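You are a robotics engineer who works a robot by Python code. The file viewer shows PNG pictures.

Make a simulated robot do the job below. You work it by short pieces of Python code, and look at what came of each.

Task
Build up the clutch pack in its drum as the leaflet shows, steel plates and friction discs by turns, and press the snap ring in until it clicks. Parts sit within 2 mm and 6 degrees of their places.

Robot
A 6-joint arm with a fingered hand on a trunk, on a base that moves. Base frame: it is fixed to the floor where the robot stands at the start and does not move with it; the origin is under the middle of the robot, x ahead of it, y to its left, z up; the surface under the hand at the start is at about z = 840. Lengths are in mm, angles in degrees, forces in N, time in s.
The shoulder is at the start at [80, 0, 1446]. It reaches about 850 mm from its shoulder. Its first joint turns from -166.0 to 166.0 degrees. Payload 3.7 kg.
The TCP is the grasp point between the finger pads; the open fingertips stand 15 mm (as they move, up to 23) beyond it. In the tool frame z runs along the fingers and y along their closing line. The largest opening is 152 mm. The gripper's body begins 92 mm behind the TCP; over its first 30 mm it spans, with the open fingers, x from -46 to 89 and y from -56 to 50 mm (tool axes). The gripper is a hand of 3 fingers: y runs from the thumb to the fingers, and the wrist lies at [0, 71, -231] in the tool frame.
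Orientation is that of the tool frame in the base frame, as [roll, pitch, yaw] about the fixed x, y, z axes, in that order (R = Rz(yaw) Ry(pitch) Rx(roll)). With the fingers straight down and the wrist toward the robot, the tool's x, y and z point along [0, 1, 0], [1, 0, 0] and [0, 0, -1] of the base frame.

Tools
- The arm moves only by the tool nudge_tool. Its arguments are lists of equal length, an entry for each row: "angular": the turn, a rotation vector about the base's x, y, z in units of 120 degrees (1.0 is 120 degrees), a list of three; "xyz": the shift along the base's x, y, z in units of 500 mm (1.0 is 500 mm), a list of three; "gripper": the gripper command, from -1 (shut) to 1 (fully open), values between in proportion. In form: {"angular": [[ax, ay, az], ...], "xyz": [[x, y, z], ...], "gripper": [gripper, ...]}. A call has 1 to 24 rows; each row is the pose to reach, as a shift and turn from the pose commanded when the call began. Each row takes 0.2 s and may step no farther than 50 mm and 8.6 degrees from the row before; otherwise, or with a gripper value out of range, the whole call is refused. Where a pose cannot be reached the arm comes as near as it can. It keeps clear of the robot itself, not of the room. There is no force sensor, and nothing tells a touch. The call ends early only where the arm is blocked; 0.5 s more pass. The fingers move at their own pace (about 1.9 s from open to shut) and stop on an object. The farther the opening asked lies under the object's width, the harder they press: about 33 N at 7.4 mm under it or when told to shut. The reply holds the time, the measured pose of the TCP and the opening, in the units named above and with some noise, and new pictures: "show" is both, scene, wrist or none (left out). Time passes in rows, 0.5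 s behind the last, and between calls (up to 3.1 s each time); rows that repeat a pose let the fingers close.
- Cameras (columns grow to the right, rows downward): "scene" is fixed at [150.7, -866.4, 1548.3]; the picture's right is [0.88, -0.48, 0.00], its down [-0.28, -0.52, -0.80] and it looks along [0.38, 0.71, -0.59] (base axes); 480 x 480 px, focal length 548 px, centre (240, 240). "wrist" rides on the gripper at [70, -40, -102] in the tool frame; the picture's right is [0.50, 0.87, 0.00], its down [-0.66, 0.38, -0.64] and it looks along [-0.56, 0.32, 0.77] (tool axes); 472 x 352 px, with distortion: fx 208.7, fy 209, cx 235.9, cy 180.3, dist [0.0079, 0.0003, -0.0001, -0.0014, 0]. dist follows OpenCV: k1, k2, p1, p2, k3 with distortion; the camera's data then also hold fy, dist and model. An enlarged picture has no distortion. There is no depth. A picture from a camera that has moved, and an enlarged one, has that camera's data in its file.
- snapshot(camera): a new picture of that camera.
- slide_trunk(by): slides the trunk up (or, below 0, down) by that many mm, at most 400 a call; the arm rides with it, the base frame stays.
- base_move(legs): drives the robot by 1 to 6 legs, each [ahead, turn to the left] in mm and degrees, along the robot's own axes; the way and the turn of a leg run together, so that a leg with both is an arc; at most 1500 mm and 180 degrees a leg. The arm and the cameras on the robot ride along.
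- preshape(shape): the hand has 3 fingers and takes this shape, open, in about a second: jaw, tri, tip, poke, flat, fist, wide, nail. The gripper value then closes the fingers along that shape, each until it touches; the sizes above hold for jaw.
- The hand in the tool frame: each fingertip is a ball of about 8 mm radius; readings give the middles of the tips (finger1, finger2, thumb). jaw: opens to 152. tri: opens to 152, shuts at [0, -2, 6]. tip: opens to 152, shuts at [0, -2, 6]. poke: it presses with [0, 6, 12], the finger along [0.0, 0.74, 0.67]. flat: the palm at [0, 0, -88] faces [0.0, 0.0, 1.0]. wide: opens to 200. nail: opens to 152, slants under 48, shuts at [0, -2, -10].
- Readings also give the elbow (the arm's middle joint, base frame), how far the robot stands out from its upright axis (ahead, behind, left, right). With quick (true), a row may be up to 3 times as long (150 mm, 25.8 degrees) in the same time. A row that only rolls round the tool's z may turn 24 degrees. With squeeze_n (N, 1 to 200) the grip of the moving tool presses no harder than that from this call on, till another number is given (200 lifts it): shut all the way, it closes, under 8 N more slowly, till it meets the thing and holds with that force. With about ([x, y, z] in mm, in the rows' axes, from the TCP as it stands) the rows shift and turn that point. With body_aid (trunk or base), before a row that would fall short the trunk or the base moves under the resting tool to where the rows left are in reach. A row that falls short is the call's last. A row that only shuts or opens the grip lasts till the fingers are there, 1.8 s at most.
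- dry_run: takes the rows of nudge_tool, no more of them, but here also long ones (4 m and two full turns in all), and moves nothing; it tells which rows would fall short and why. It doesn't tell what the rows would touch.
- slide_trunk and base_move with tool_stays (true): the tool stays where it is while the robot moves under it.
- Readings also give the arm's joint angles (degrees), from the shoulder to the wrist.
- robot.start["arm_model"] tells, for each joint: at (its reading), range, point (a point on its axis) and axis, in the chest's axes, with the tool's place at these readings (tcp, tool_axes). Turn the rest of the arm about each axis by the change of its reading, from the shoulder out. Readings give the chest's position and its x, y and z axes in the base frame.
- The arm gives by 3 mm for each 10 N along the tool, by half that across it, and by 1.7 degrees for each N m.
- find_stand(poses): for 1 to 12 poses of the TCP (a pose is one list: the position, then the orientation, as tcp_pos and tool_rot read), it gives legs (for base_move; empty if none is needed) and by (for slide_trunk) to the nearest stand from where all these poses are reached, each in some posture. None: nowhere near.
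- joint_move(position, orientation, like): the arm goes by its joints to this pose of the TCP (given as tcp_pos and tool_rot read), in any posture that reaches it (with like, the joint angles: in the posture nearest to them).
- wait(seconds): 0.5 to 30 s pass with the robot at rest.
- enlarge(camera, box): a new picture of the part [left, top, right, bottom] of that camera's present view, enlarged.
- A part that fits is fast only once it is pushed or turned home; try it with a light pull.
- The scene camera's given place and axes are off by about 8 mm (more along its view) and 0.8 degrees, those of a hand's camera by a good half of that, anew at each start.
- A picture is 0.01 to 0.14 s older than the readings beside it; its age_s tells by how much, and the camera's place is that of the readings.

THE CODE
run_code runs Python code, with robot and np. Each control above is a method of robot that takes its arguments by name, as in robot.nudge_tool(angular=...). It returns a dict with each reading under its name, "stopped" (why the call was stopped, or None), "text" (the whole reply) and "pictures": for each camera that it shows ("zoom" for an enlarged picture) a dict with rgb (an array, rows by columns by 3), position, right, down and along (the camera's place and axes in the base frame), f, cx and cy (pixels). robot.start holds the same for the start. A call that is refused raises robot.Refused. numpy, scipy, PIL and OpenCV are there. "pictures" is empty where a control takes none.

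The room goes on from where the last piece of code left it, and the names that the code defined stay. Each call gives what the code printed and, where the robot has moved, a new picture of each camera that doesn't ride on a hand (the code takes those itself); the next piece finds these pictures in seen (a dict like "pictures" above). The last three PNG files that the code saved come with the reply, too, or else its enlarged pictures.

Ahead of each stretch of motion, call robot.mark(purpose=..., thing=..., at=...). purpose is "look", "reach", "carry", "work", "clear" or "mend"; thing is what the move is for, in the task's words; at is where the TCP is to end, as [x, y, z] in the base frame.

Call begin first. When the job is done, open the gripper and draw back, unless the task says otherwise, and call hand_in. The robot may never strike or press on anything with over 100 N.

Request:
begin()

```text
The code runs in /workdir/runs/start0.
clock: 0.0
tcp_pos: [529.2, 84.1, 922.7]
tool_rot: [180.0, 0.0, 90.0]
gripper_width: 152.1
shape: jaw
fingertips: [[72.8, 41.2, 5.7], [-72.5, 41.8, 5.8], [-0.7, -84.0, 5.7]]
joint angles: [-9.1, 49.7, 0.0, 26.0, 6.5, -115.2, 9.8]
elbow: [359.0, 46.8, 1253.1]
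trunk travel left (down, up): [-807.0, 33.0]
robot x, y, heading: [1.3, -0.2, -0.0]
stands out: [656.0, 268.0, 304.0, 304.0]
chest position: [-0.8, 0.2, 1447.2]
chest axes: [[1.0, 0.0, 0.0], [0.0, 1.0, 0.0], [0.0, 0.0, 1.0]]
at 0 s; pictures: scene
```

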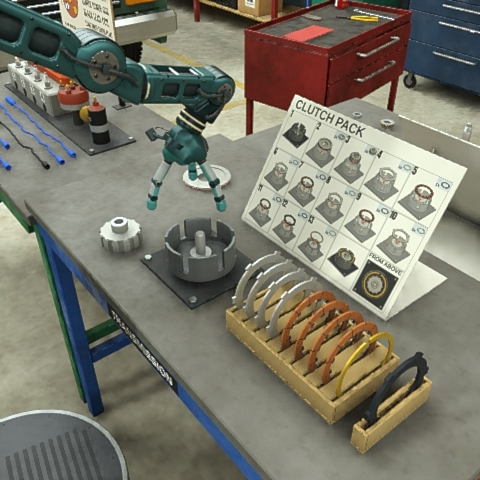

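```python
from PIL import Image
import json
def save(p,name): Image.fromarray(p['rgb']).save(name)
print({k:v for k,v in robot.start.items() if k not in('pictures','text')})
r=robot.enlarge(camera='scene',box=[240,90,470,320]); print(r['text']); p=r['pictures']['zoom']; print(p['rgb'].shape, {k:v for k,v in p.items() if k!='rgb'}); save(p,'a.png')
r=robot.enlarge(camera='scene',box=[215,235,445,465]); save(r['pictures']['zoom'],'b.png')
r=robot.enlarge(camera='scene',box=[90,150,260,320]); save(r['pictures']['zoom'],'c.png')
```

```text
{'stopped': None, 'clock': 0.0, 'tcp_pos': [529.2, 84.1, 922.7], 'tool_rot': [180.0, 0.0, 90.0], 'gripper_width': 152.1, 'shape': 'jaw', 'fingertips': [[72.8, 41.2, 5.7], [-72.5, 41.8, 5.8], [-0.7, -84.0, 5.7]], 'joint angles': [-9.1, 49.7, 0.0, 26.0, 6.5, -115.2, 9.8], 'elbow': [359.0, 46.8, 1253.1], 'trunk travel left (down, up)': [-807.0, 33.0], 'robot x, y, heading': [1.3, -0.2, -0.0], 'stands out': [656.0, 268.0, 304.0, 304.0], 'chest position': [-0.8, 0.2, 1447.2], 'chest axes': [[1.0, 0.0, 0.0], [0.0, 1.0, 0.0], [0.0, 0.0, 1.0]], 'arm_model': {'at': [-9.15, 49.68, 0.0, 25.98, 6.48, -115.17, 9.8], 'range': [[-164.0, 164.0], [-66.0, 124.0], [0.0, 0.0], [2.0, 147.0], [-164.0, 164.0], [-115.0, 55.0], [-172.0, 172.0]], 'point': [[79.9, 0.0, 98.3], [79.9, 0.0, 0.1], [157.0, 12.4, -66.2], [359.3, 44.9, -194.0], [430.8, 56.5, -248.7], [601.0, 83.9, -292.8], [556.0, 83.9, -346.4]], 'axis': [[0.0, 0.0, -1.0], [0.159, -0.9873, 0.0], [0.0, 0.0, 0.0], [0.159, -0.9873, 0.0], [0.9566, 0.154, -0.2475], [0.1304, -0.9854, -0.1094], [-0.6428, 0.0001, -0.7661]], 'slides': [False, False, False, False, False, False, False], 'tcp': [530.3, 83.9, -523.3], 'tool_axes': [[0.0, 1.0, 0.0], [1.0, 0.0, 0.0], [0.0, 0.0, -1.0]]}}
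2.09 times; it has an f, cx and cy of its own
(480, 480, 3) {'position': array([ 150.7, -866.4, 1548.3]), 'right': array([ 0.8787, -0.4774,  0.    ]), 'down': array([-0.2837, -0.5222, -0.8042]), 'along': array([ 0.384 ,  0.7067, -0.5943]), 'f': 1144.1, 'cx': 0.0, 'cy': 313.0, 'age_s': 0.053}
at 0 s; pictures: a.png, b.png, c.png
```

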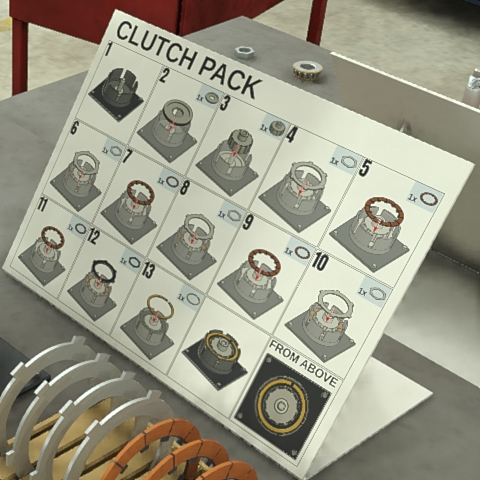

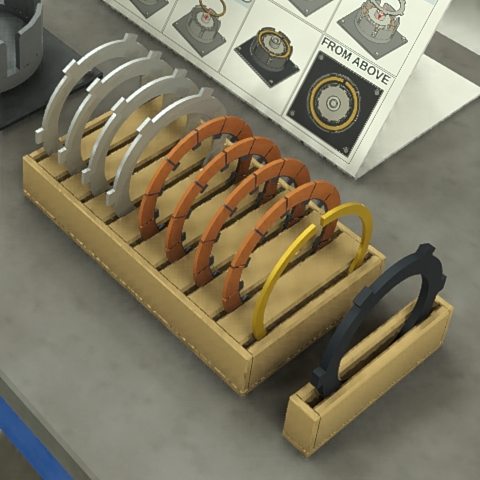

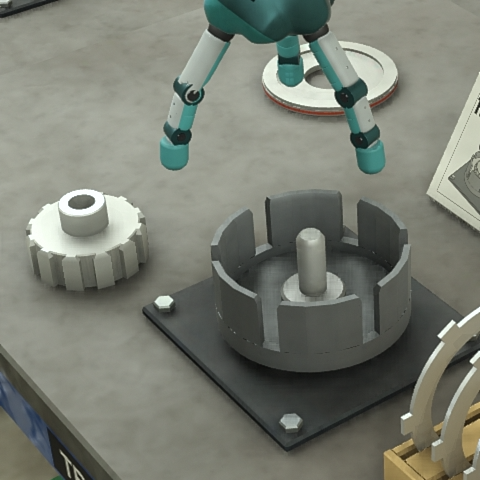

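```python
def zoom(box,name=None,cam='scene'):
    r=robot.enlarge(camera=cam,box=box); p=r['pictures']['zoom']
    if name: save(p,name)
    return p
def mosaic(boxes,name,cols=2,cam='scene'):
    ims=[zoom(b,cam=cam)['rgb'] for b in boxes]
    h=max(i.shape[0] for i in ims); w=max(i.shape[1] for i in ims)
    rows=(len(ims)+cols-1)//cols
    M=np.zeros((rows*h,cols*w,3),np.uint8)
    for k,i in enumerate(ims):
        M[(k//cols)*h:(k//cols)*h+i.shape[0],(k%cols)*w:(k%cols)*w+i.shape[1]]=i
    Image.fromarray(M).save(name)
mosaic([[275,105,355,185],[330,120,410,200],[380,150,460,230],[250,150,330,230]],'a.png')
mosaic([[295,170,375,250],[350,195,430,275],[240,185,320,265],[295,215,375,295]],'b.png')
mosaic([[335,240,415,320],[165,140,245,220],[85,195,165,275],[160,205,245,290]],'c.png')
```

```text
at 0 s; pictures: a.png, b.png, c.png
```

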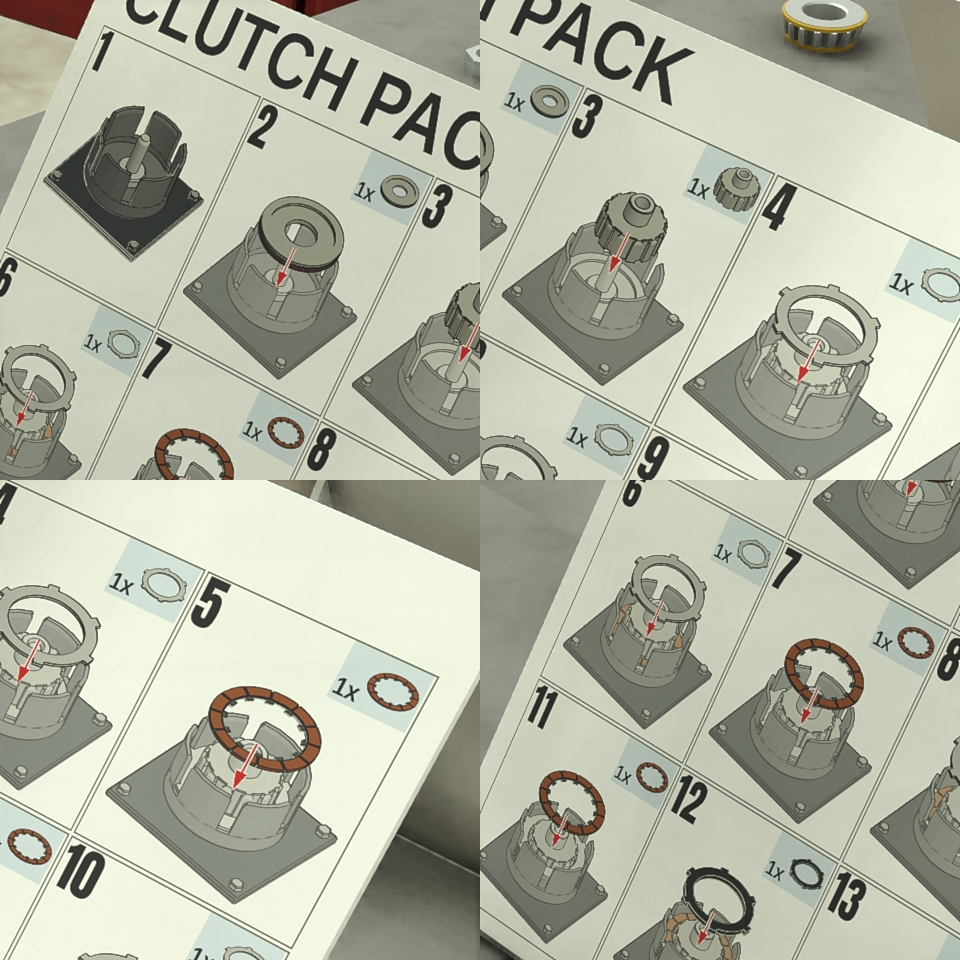

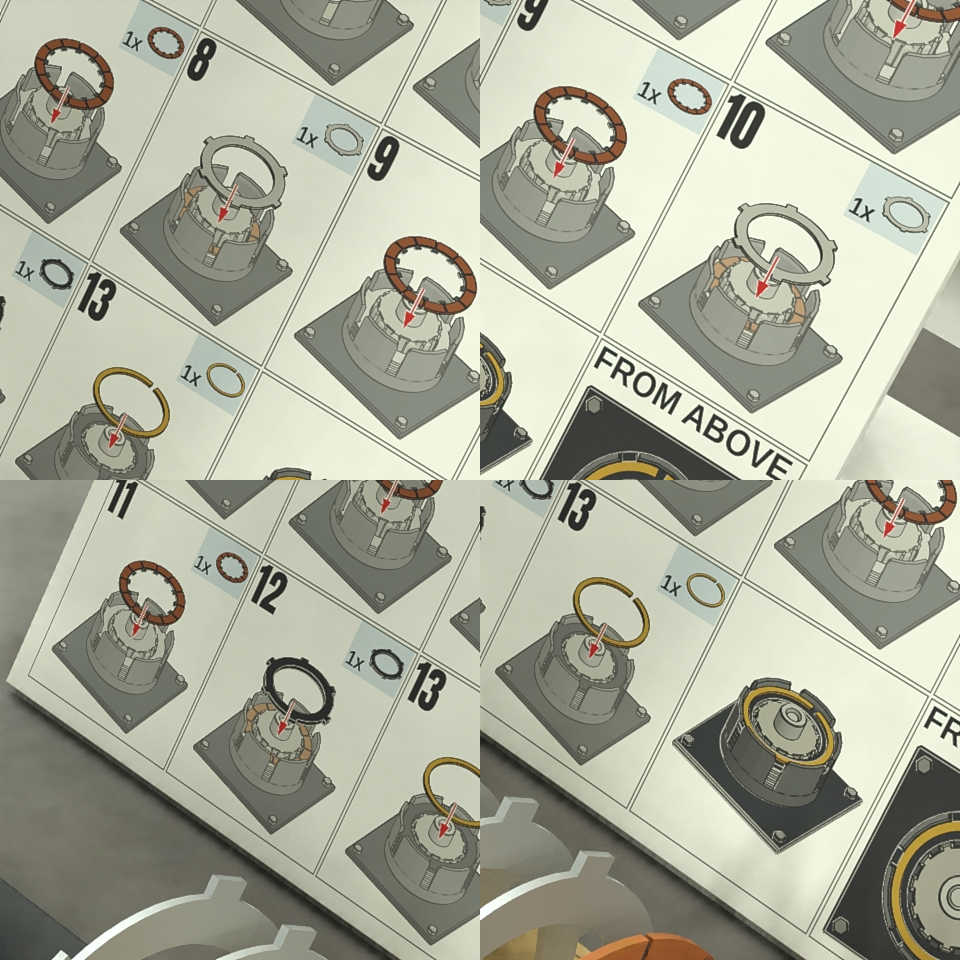

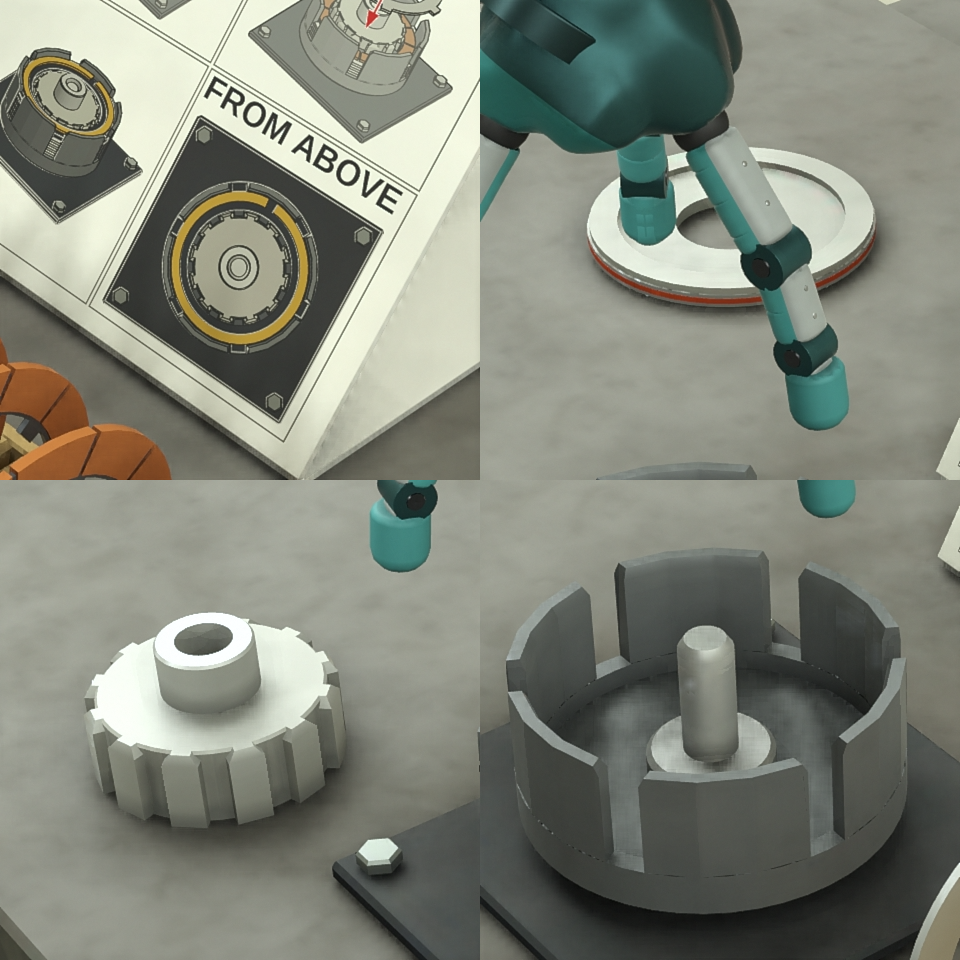

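```python
r=robot.snapshot(camera='wrist'); pw0=r['pictures']['wrist']; print(r['text']); print({k:v for k,v in pw0.items() if k!='rgb'})
Image.fromarray(pw0['rgb']).resize((944,704),Image.LANCZOS).save('a.png')
mosaic([[220,240,300,320],[260,275,340,355],[320,320,400,400],[355,345,445,455]],'b.png')
```

```text
taken
{'position': array([ 490.4,  152.6, 1024.9]), 'right': array([0.8664, 0.4994, 0.0009]), 'down': array([ 0.3817, -0.6635,  0.6436]), 'along': array([ 0.322 , -0.5573, -0.7654]), 'f': 208.7, 'cx': 235.9, 'cy': 180.3, 'fy': 209.0, 'dist': array([ 0.0079,  0.0003, -0.0001, -0.0014,  0.    ]), 'model': 'radial', 'age_s': 0.036}
at 0 s; pictures: a.png, b.png
```

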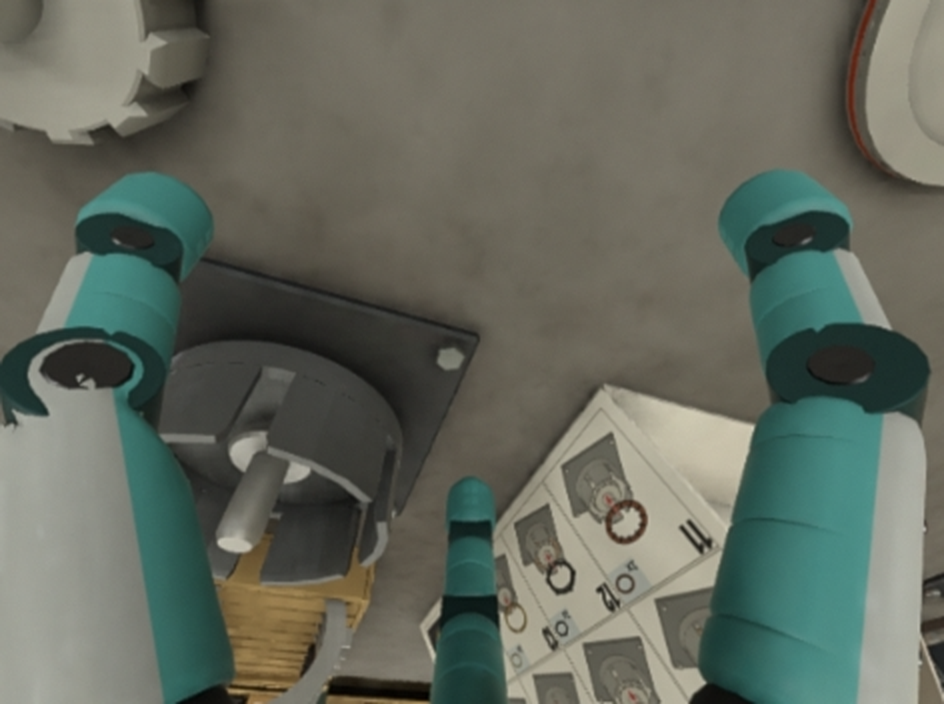

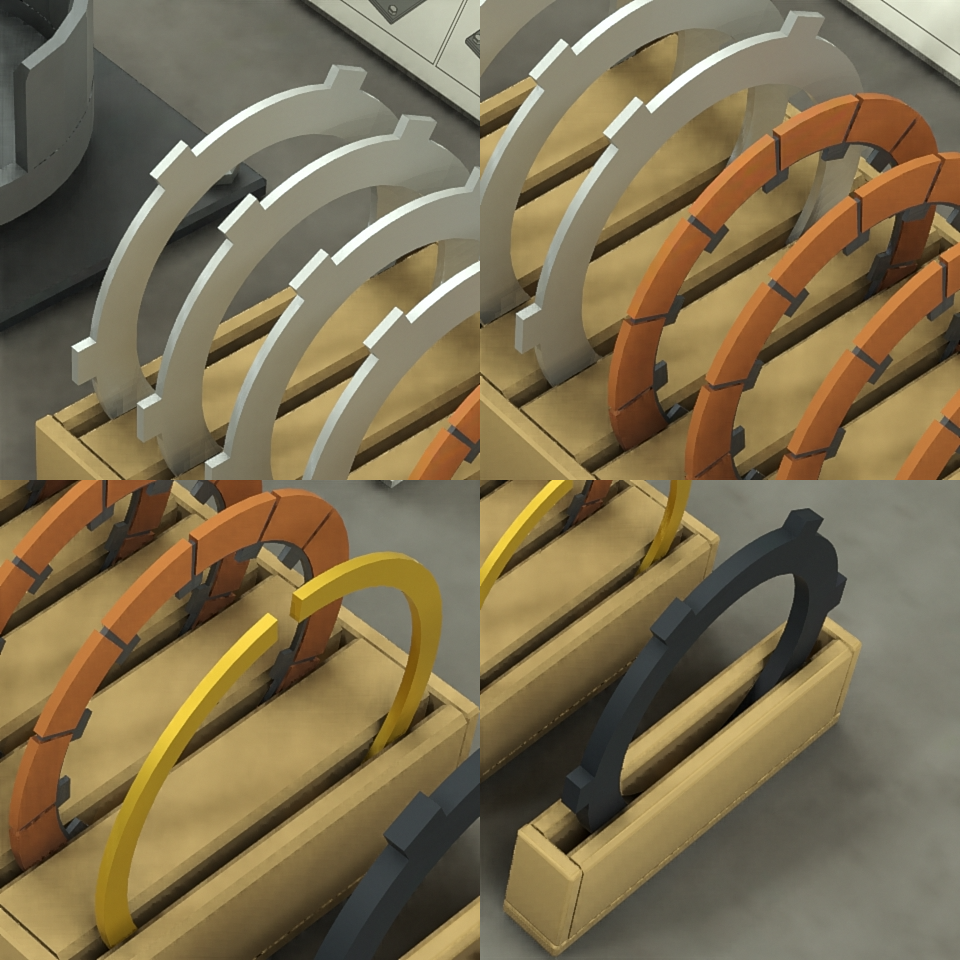

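```python
import cv2
from scipy.spatial.transform import Rotation as Rot
from scipy.optimize import least_squares
np.set_printoptions(precision=2,suppress=True,linewidth=150)
def ray(p,u,v):
    if 'dist' in p and p.get('dist') is not None:
        K=np.array([[p['f'],0,p['cx']],[0,p.get('fy',p['f']),p['cy']],[0,0,1.]])
        x,y=cv2.undistortPoints(np.array([[[u,v]]],float),K,np.array(p['dist'],float))[0,0]
    else:
        x=(u-p['cx'])/p['f']; y=(v-p['cy'])/p['f']
    d=np.array(p['along'])+x*np.array(p['right'])+y*np.array(p['down'])
    return np.array(p['position'],float), d/np.linalg.norm(d)
def onz(p,u,v,z):
    o,d=ray(p,u,v); return o+d*(z-o[2])/d[2]
def proj(p,P):
    P=np.atleast_2d(np.array(P,float))-np.array(p['position'])
    X=np.stack([P@np.array(p['right']),P@np.array(p['down']),P@np.array(p['along'])],1)
    x=X[:,0]/X[:,2]; y=X[:,1]/X[:,2]
    if 'dist' in p and p.get('dist') is not None:
        k1,k2,p1,p2,k3=p['dist']; r2=x*x+y*y; k=1+k1*r2+k2*r2*r2+k3*r2**3
        x,y=x*k+2*p1*x*y+p2*(r2+2*x*x), y*k+p1*(r2+2*y*y)+2*p2*x*y
        return np.stack([p['f']*x+p['cx'],p.get('fy',p['f'])*y+p['cy']],1)
    return np.stack([p['f']*x+p['cx'],p['f']*y+p['cy']],1)
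S0=robot.start['pictures']['scene']
print({k:v for k,v in S0.items() if k!='rgb'})
for n,(u,v,z) in dict(hub=(121,238,850),piston=(207,177,845),plateC1=(141,260,845),plateC2=(192,308,845),drumtop=(200,235,900),rackA=(226,327,840),rackB=(332,424,840),rack2=(362,454,840),rack2b=(429,398,840),leafL=(241,220,840),leafR=(385,320,840)).items():
    print(n,onz(S0,u,v,z))
R0=Rot.from_euler('xyz',robot.start['tool_rot'],degrees=True).as_matrix()
tips=np.array(robot.start['fingertips'])@R0.T+robot.start['tcp_pos']
print(tips, proj(S0,tips), proj(pw0,tips)*2)
```

```text
{'position': array([ 150.7, -866.4, 1548.3]), 'right': array([ 0.88, -0.48,  0.  ]), 'down': array([-0.28, -0.52, -0.8 ]), 'along': array([ 0.38,  0.71, -0.59]), 'f': 548.2, 'cx': 240.0, 'cy': 240.0, 'age_s': 0.053}
hub [380.12  92.71 850.  ]
piston [660.38 248.29 845.  ]
plateC1 [393.12   6.31 845.  ]
plateC2 [ 426.19 -173.57  845.  ]
drumtop [506.87 -42.12 900.  ]
rackA [ 461.26 -242.39  840.  ]
rackB [ 508.24 -496.52  840.  ]
rack2 [ 516.3 -557.1  840. ]
rack2b [ 669.59 -530.63  840.  ]
leafL [647.11  42.39 840.  ]
leafR [ 723.   -364.56  840.  ]
[[570.4 156.9 917. ]
 [571.   11.6 916.9]
 [445.2  83.4 917. ]] [[187.89 176.56]
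 [216.39 206.86]
 [147.97 206.03]] [[753.46 195.3 ]
 [470.23 483.06]
 [180.35 199.52]]
at 0 s; pictures: none, as the robot has not moved
```

```python
import time
AM=robot.start['arm_model']
IDX=[0,1,3,4,5,6]
def fk(q7,full=False):
    T=np.eye(4); pts=[]
    for i in IDX:
        a=np.array(AM['axis'][i]); a=a/np.linalg.norm(a); p=np.array(AM['point'][i])
        pts.append(T[:3,:3]@p+T[:3,3])
        R=Rot.from_rotvec(a*np.radians(q7[i]-AM['at'][i])).as_matrix()
        M=np.eye(4); M[:3,:3]=R; M[:3,3]=p-R@p
        T=T@M
    P=T[:3,:3]@np.array(AM['tcp'])+T[:3,3]; R=T[:3,:3]@np.array(AM['tool_axes']).T
    return (P,R,np.array(pts)) if full else (P,R)
LO=np.array([AM['range'][i][0] for i in IDX]); HI=np.array([AM['range'][i][1] for i in IDX])
CH=np.array([-0.8,0.2,1447.2])
def q7(q): return np.array([q[0],q[1],0,q[2],q[3],q[4],q[5]])
def ik(P,R,q0,chest=None,lim=True):
    ch=CH if chest is None else chest
    def f(q):
        p,r=fk(q7(q)); return np.r_[p+ch-P,Rot.from_matrix(r@R.T).as_rotvec()*200]
    s=least_squares(f,np.clip(q0,LO+.01,HI-.01) if lim else q0,bounds=(LO,HI) if lim else (-np.inf,np.inf),x_scale=10)
    return s.x,np.linalg.norm(s.fun)
Q0=np.array([AM['at'][i] for i in IDX])
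def Rzy(z,y):
    z=np.array(z,float); z/=np.linalg.norm(z); y=np.array(y,float); y=y-z*(y@z); y/=np.linalg.norm(y); return np.stack([np.cross(y,z),y,z],1)
def az(a): return np.array([np.cos(np.radians(a)),np.sin(np.radians(a)),0.])
ZU=np.array([0,0,1.])
def allik(P,R,chest=None,n=25):
    rng=np.random.default_rng(0); out=[]
    for k in range(n):
        q,e=ik(P,R,LO+(HI-LO)*rng.random(6),chest)
        if e<1 and not any(np.abs(q-o).max()<2 for o in out): out.append(q)
    return out
U=az(10.4); V=az(100.4)
D=np.array([500,-45,0.])
print('down poses')
for name,P in dict(piston=[655,245,855],hub=[375,90,885],drum=[500,-45,865]).items():
    for ya in [0,60,90,120,180,-120,-90,-60]:
        print(name,ya,[np.round(q) for q in allik(np.array(P,float),Rzy(-ZU,az(ya)),n=8)])
```

```text
down poses
piston 0 []
piston 60 []
piston 90 []
piston 120 []
piston 180 []
piston -120 []
piston -90 []
piston -60 []
hub 0 []
hub 60 []
hub 90 [array([ -28.,    6.,   92.,  -38., -115.,  -73.])]
hub 120 [array([-30.,   0.,  99., -40., -97., -96.])]
hub 180 [array([ -22.,   -9.,  109.,  -16.,  -63., -156.])]
hub -120 [array([ -6.,  -6., 106.,  32., -76., 125.])]
hub -90 [array([ -4.,  -0., 100.,  40., -95.,  99.])]
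hub -60 [array([  -5.,    6.,   93.,   39., -113.,   76.])]
drum 0 [array([  5.,  51.,   7.,  -3., -98.,  -5.]), array([   5.,   46.,   20.,   -4., -106.,   -5.])]
drum 60 [array([  -2.,   31.,   50.,  -34., -103.,  -59.])]
drum 90 [array([ -3.,  22.,  64., -40., -90., -85.])]
drum 120 [array([  -2.,   15.,   75.,  -37.,  -73., -112.])]
drum 180 [array([  7.,   9.,  84.,   6., -54., 171.])]
drum -120 [array([ 15.,  18.,  71.,  39., -80., 101.])]
drum -90 [array([ 15.,  26.,  59.,  39., -96.,  75.])]
drum -60 [array([  13.,   34.,   44.,   29., -106.,   48.])]
at 0 s; pictures: none, as the robot has not moved
```

```python
print(onz(S0,25,200,840),onz(S0,258,470,840))
def best(P,R,ch,n=5):
    rng=np.random.default_rng(1); out=[]
    for k in range(n):
        q0=[Q0,np.array([0,10,90,0,-60,0.]),np.array([0,-20,110,0,0,0.]),np.array([20,10,90,30,-60,90.]),np.array([20,10,90,-30,-60,-90.])][k]
        q,e=ik(np.array(P,float),R,q0,ch)
        if e<1 and not any(np.abs(q-o).max()<2 for o in out): out.append(q)
    return [np.round(q).astype(int).tolist() for q in out]
def pitchz(a,p): return az(a)*np.cos(np.radians(p))-ZU*np.sin(np.radians(p))
for dz in [0,-100,-200]:
    ch=CH+[0,0,dz]; print('=== trunk',dz)
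    for ya in [0,20,60,90,-60,-90]:
        print('piston',ya,best([655,245,850],Rzy(-ZU,az(ya)),ch),' drum',best([500,-45,860],Rzy(-ZU,az(ya)),ch),' hub',best([375,90,885],Rzy(-ZU,az(ya)),ch))
    for nm,c in dict(s1=[525,-245,910],f4=[560,-440,910],blk=[590,-545,910]).items():
        for p in [90,60,30]:
            z=pitchz(10.4,p)
            print(nm,p,'+v',best(np.array(c)-57*z,Rzy(z,V),ch),'-v',best(np.array(c)-57*z,Rzy(z,-V),ch))
    for a in [10.4,-19.6,-49.6,40.4]:
        for p in [0,15]:
            z=pitchz(a,p); print('place',a,p,'up',best(np.array([500,-45,915])-57*z,Rzy(z,ZU),ch),'down',best(np.array([500,-45,915])-57*z,Rzy(z,-ZU),ch))
```

```text
[230.15 366.12 840.  ] [ 374.07 -507.63  840.  ]
=== trunk 0
piston 0 []  drum []  hub []
piston 20 []  drum [[2, 43, 25, -15, -105, -21]]  hub []
piston 60 []  drum [[-2, 31, 49, -34, -101, -58]]  hub []
piston 90 []  drum [[-3, 23, 63, -40, -89, -85]]  hub [[-28, 6, 92, -38, -115, -73]]
piston -60 []  drum [[13, 35, 42, 29, -104, 47]]  hub [[-5, 6, 93, 39, -113, 76]]
piston -90 []  drum [[15, 26, 57, 38, -95, 74]]  hub [[-4, 0, 100, 40, -95, 99]]
s1 90 +v [[22, 31, 72, -33, -81, -124]] -v []
s1 60 +v [[35, 10, 97, -12, -60, -122]] -v [[47, 30, 65, 47, -113, 34]]
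s1 30 +v [[50, -1, 87, 38, -24, -152]] -v [[59, 24, 52, 61, -106, -2]]
f4 90 +v [] -v []
f4 60 +v [[51, 43, 42, 2, -36, -141]] -v []
f4 30 +v [] -v []
blk 90 +v [] -v []
blk 60 +v [] -v []
blk 30 +v [] -v []
place 10.4 0 up [[35, -17, 86, 53, -43, -77]] down []
place 10.4 15 up [[29, -17, 103, 25, -60, -47]] down [[37, -10, 64, 136, -76, 38]]
place -19.6 0 up [[-19, -18, 87, -51, -38, 71]] down []
place -19.6 15 up [[-13, -19, 104, -22, -57, 40]] down [[-21, -12, 65, -142, -73, -33]]
place -49.6 0 up [[-37, 4, 66, -53, -74, 103]] down []
place -49.6 15 up [[-31, 0, 87, -35, -82, 84]] down [[-38, 16, 29, -110, -106, -48]]
place 40.4 0 up [[49, 7, 62, 52, -76, -106]] down []
place 40.4 15 up [[44, 2, 84, 35, -84, -87]] down []
=== trunk -100
piston 0 []  drum []  hub []
piston 20 []  drum []  hub []
piston 60 []  drum []  hub []
piston 90 []  drum [[-3, 22, 85, -42, -106, -99]]  hub []
piston -60 []  drum []  hub []
piston -90 []  drum [[15, 25, 81, 42, -112, 89]]  hub [[-4, 3, 118, 44, -111, 114]]
s1 90 +v [[22, 35, 86, -33, -96, -134]] -v []
s1 60 +v [[35, 16, 112, -11, -80, -127]] -v []
s1 30 +v [[50, -1, 109, 21, -44, -132]] -v []
f4 90 +v [] -v []
f4 60 +v [[51, 42, 65, 1, -59, -140]] -v []
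f4 30 +v [[62, 32, 61, 46, -38, -161]] -v []
blk 90 +v [] -v []
blk 60 +v [] -v []
blk 30 +v [] -v []
place 10.4 0 up [[35, -22, 112, 40, -58, -57]] down [[35, -12, 72, 146, -82, 38]]
place 10.4 15 up [[29, -18, 125, 22, -80, -38]] down [[37, -20, 97, 129, -60, 56]]
place -19.6 0 up [[-19, -23, 114, -36, -53, 51]] down [[-19, -14, 73, -151, -79, -33]]
place -19.6 15 up [[-13, -19, 126, -19, -78, 32]] down [[-21, -22, 98, -134, -55, -50], [-21, -22, 98, 46, 55, 130]]
place -49.6 0 up [[-37, -1, 94, -50, -89, 85]] down [[-37, 10, 47, -127, -108, -61]]
place -49.6 15 up [[-31, 0, 109, -35, -100, 72]] down [[-38, 1, 78, -115, -93, -79]]
place 40.4 0 up [[49, 2, 91, 50, -91, -87]] down [[49, 13, 42, 125, -111, 61]]
place 40.4 15 up [[44, 2, 106, 36, -102, -74]] down [[50, 4, 74, 114, -96, 80]]
=== trunk -200
piston 0 []  drum []  hub []
piston 20 []  drum []  hub []
piston 60 []  drum []  hub []
piston 90 []  drum []  hub []
piston -60 []  drum []  hub []
piston -90 []  drum []  hub []
s1 90 +v [[22, 45, 93, -35, -109, -143]] -v []
s1 60 +v [[35, 27, 121, -11, -100, -130]] -v []
s1 30 +v [[50, 6, 125, 16, -65, -124]] -v []
f4 90 +v [[38, 71, 32, -26, -73, -138]] -v []
f4 60 +v [[51, 48, 76, 1, -75, -140]] -v []
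f4 30 +v [[62, 34, 80, 33, -53, -143]] -v []
blk 90 +v [] -v []
blk 60 +v [] -v []
blk 30 +v [] -v []
place 10.4 0 up [[35, -20, 133, 34, -76, -43]] down [[35, -20, 102, 142, -64, 52]]
place 10.4 15 up [[29, -10, 143, 22, -104, -29]] down [[37, -23, 121, 116, -48, 78], [37, -23, 121, -64, 48, -102]]
place -19.6 0 up [[-19, -22, 135, -30, -72, 37]] down [[-19, -22, 103, -147, -60, -45]]
place -19.6 15 up [[-13, -12, 144, -19, -102, 24]] down [[-21, -25, 122, -119, -43, -72], [-21, -25, 122, 61, 42, 108]]
place -49.6 0 up [[-37, 1, 114, -52, -103, 68]] down [[-37, 0, 84, -130, -91, -83]]
place -49.6 15 up [] down [[-38, -1, 102, -114, -83, -99]]
place 40.4 0 up [[49, 3, 111, 52, -105, -70]] down [[49, 3, 81, 130, -94, 85]]
place 40.4 15 up [] down [[50, 1, 99, 115, -86, 100]]
at 0 s; pictures: none, as the robot has not moved
```

```python
def hires(box,cam='scene',n=1):
    """6x composite of box (multiples of 80 not needed); returns pinhole picture dict"""
    l,t,r_,b=box; W=int(round((r_-l)*6)); H=int(round((b-t)*6))
    acc=np.zeros((H,W,3)); cnt=np.zeros((H,W,1)); P=None
    xs=list(range(l,r_-80,76))+[r_-80]; ys=list(range(t,b-80,76))+[b-80]
    for x in xs:
        for y in ys:
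            for k in range(n):
                z=zoom([x,y,x+80,y+80],cam=cam)
                ox,oy=(x-l)*6,(y-t)*6
                acc[oy:oy+480,ox:ox+480]+=z['rgb']; cnt[oy:oy+480,ox:ox+480]+=1
                if P is None: P=dict(z); 
    P['rgb']=(acc/cnt).astype(np.uint8); return P
z=zoom([335,240,415,320]); print({k:v for k,v in z.items() if k!='rgb'})
t0=time.time()
HS=hires([80,90,470,470]); print(time.time()-t0,HS['rgb'].shape,HS['f'],HS['cx'],HS['cy'])
save(HS,'hs0.png')
Lf=hires([335,240,415,320],n=6)
im=Image.fromarray(Lf['rgb']).resize((1440,1440),Image.BICUBIC).crop((250,300,1250,1320)); im.save('a.png')
```

```text
{'position': array([ 150.7, -866.4, 1548.3]), 'right': array([ 0.88, -0.48,  0.  ]), 'down': array([-0.28, -0.52, -0.8 ]), 'along': array([ 0.38,  0.71, -0.59]), 'f': 3289.3, 'cx': -570.0, 'cy': 0.0, 'age_s': 0.053}
33.524964570999146 (2280, 2340, 3) 3289.3 960.0 900.0
at 0 s; pictures: a.png
```

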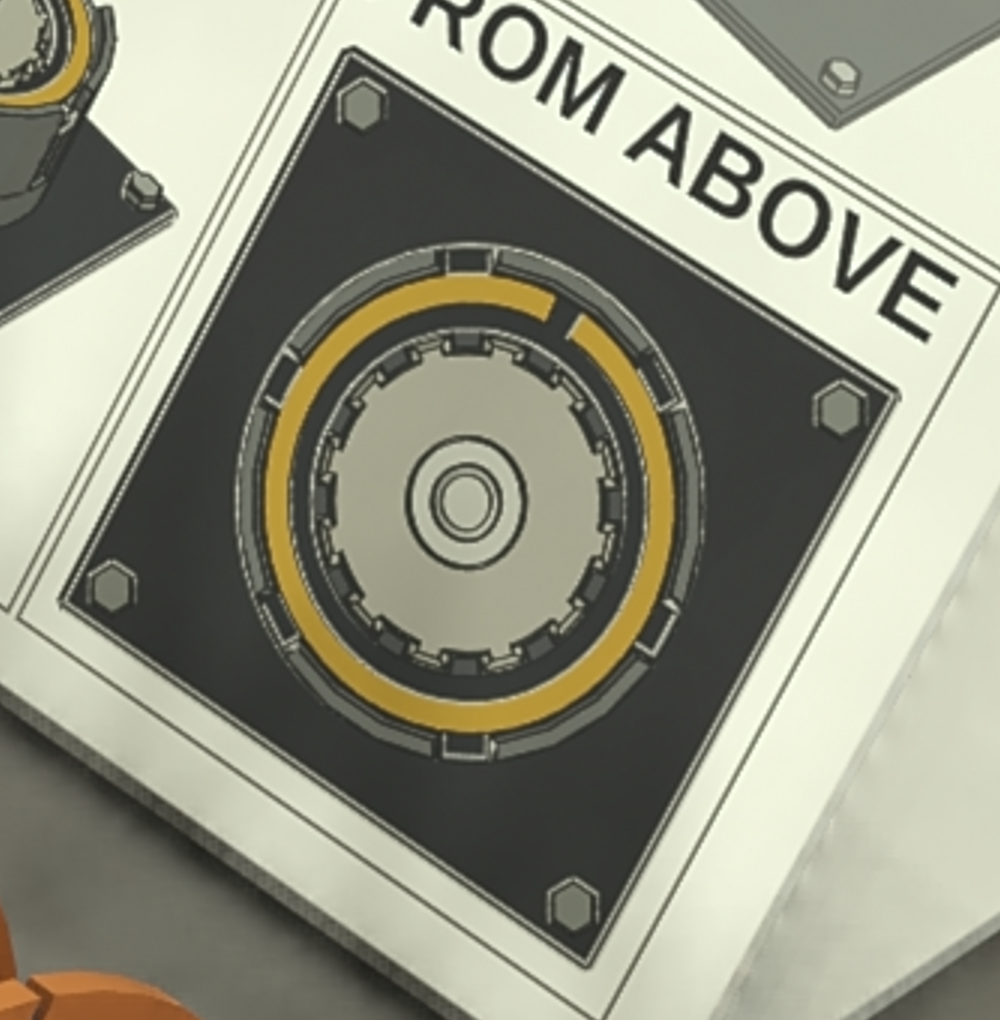

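```python
src=np.float32([[352,47],[899,393],[587,966],[60,603]])
dst=np.float32([[0,0],[1000,0],[1000,1000],[0,1000]])
Hm=cv2.getPerspectiveTransform(src,dst)
rect=cv2.warpPerspective(np.array(im),Hm,(1000,1000),flags=cv2.INTER_CUBIC)
Image.fromarray(rect).save('a.png')
pol=cv2.warpPolar(rect,(400,1440),(500,500),400,cv2.WARP_POLAR_LINEAR+cv2.INTER_CUBIC)
Image.fromarray(np.transpose(pol,(1,0,2))[200:400]).resize((1440,800),Image.BICUBIC).save('b.png')
Image.fromarray(HS['rgb'][650:1400,50:1150]).save('c.png')
```

```text
at 0 s; pictures: a.png, b.png, c.png
```

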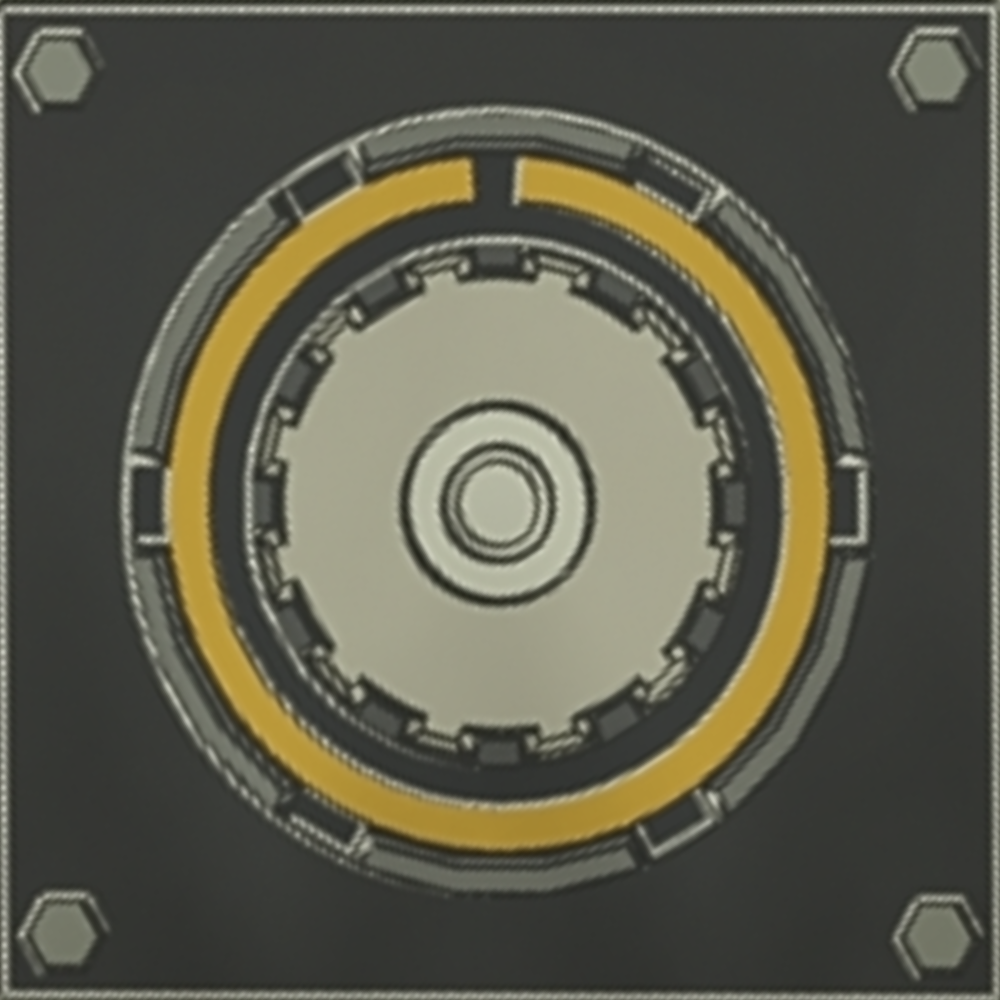

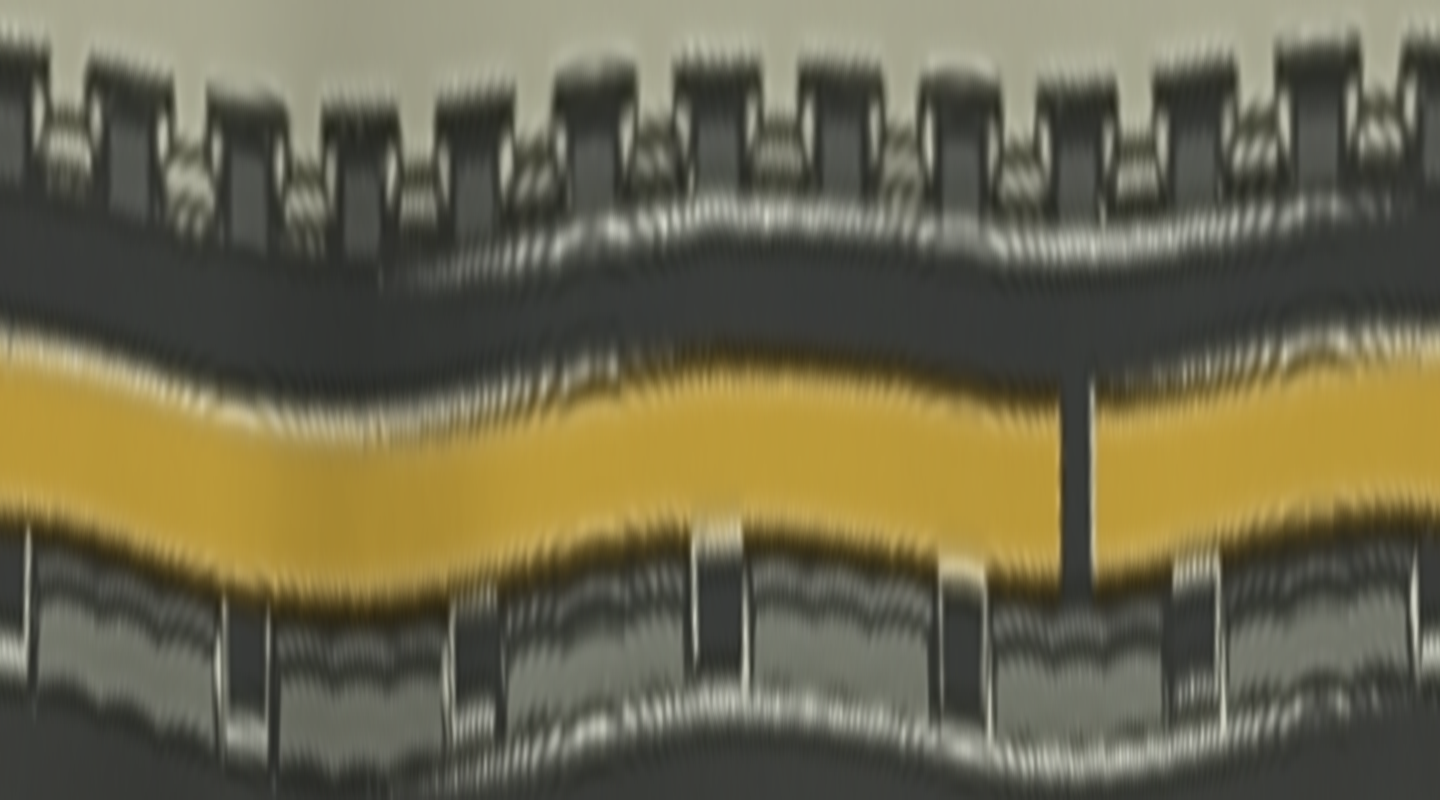

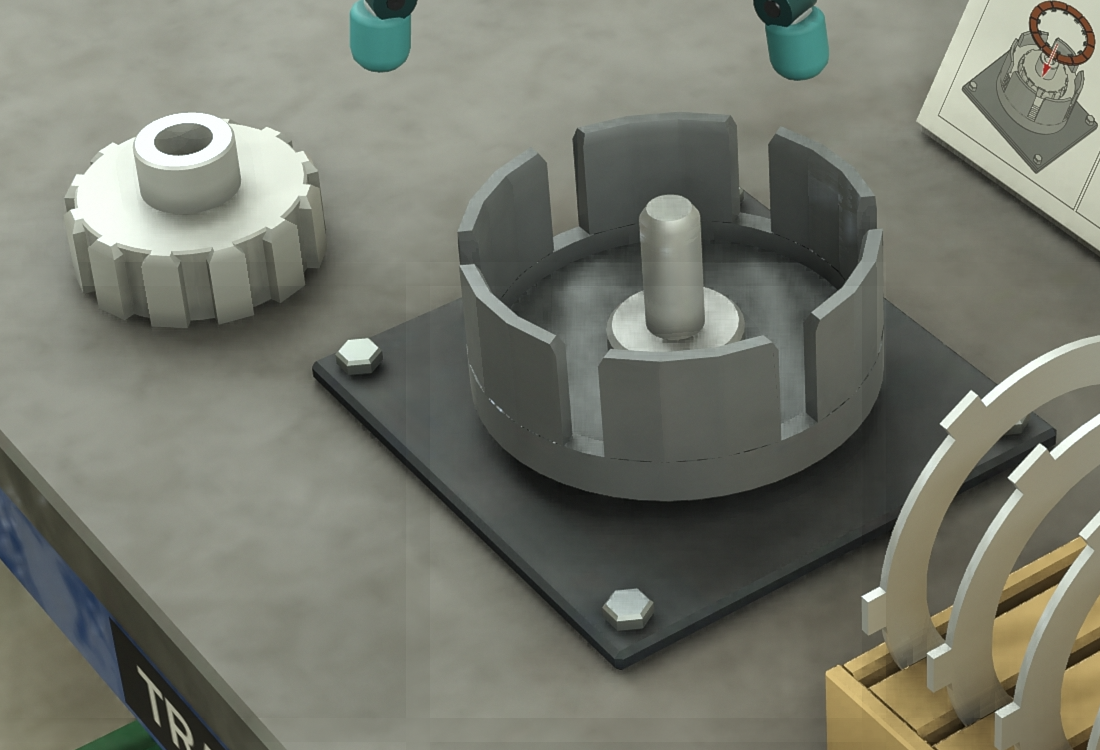

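```python
from PIL import ImageDraw
def crop(P,box,s=1):
    l,t,r_,b=box; Q=dict(P); im=Image.fromarray(P['rgb']).crop(box)
    if s!=1: im=im.resize((int((r_-l)*s),int((b-t)*s)),Image.BICUBIC)
    Q['rgb']=np.array(im); Q['f']=P['f']*s; Q['cx']=(P['cx']-l)*s; Q['cy']=(P['cy']-t)*s
    if 'fy' in P: Q['fy']=P['fy']*s
    return Q
def gam(a,g=0.7): return (255*(a/255.)**g).astype(np.uint8)
DR=crop(HS,(490,740,970,1180),2.5); Image.fromarray(gam(DR['rgb'])).save('a.png')
zw=zoom([70,120,250,300],cam='wrist'); print({k:v for k,v in zw.items() if k!='rgb'},zw['rgb'].shape)
Image.fromarray(gam(zw['rgb'])).resize((zw['rgb'].shape[1]*2,zw['rgb'].shape[0]*2),Image.BICUBIC).save('b.png')
HB=crop(HS,(100,745,400,995),4); Image.fromarray(gam(HB['rgb'],1.5)).save('c.png')
```

```text
{'position': array([ 490.4,  152.6, 1024.9]), 'right': array([0.87, 0.5 , 0.  ]), 'down': array([ 0.38, -0.66,  0.64]), 'along': array([ 0.32, -0.56, -0.77]), 'f': 408.1, 'cx': 382.8, 'cy': 117.6, 'age_s': 0.036} (351, 472, 3)
at 0 s; pictures: a.png, b.png, c.png
```

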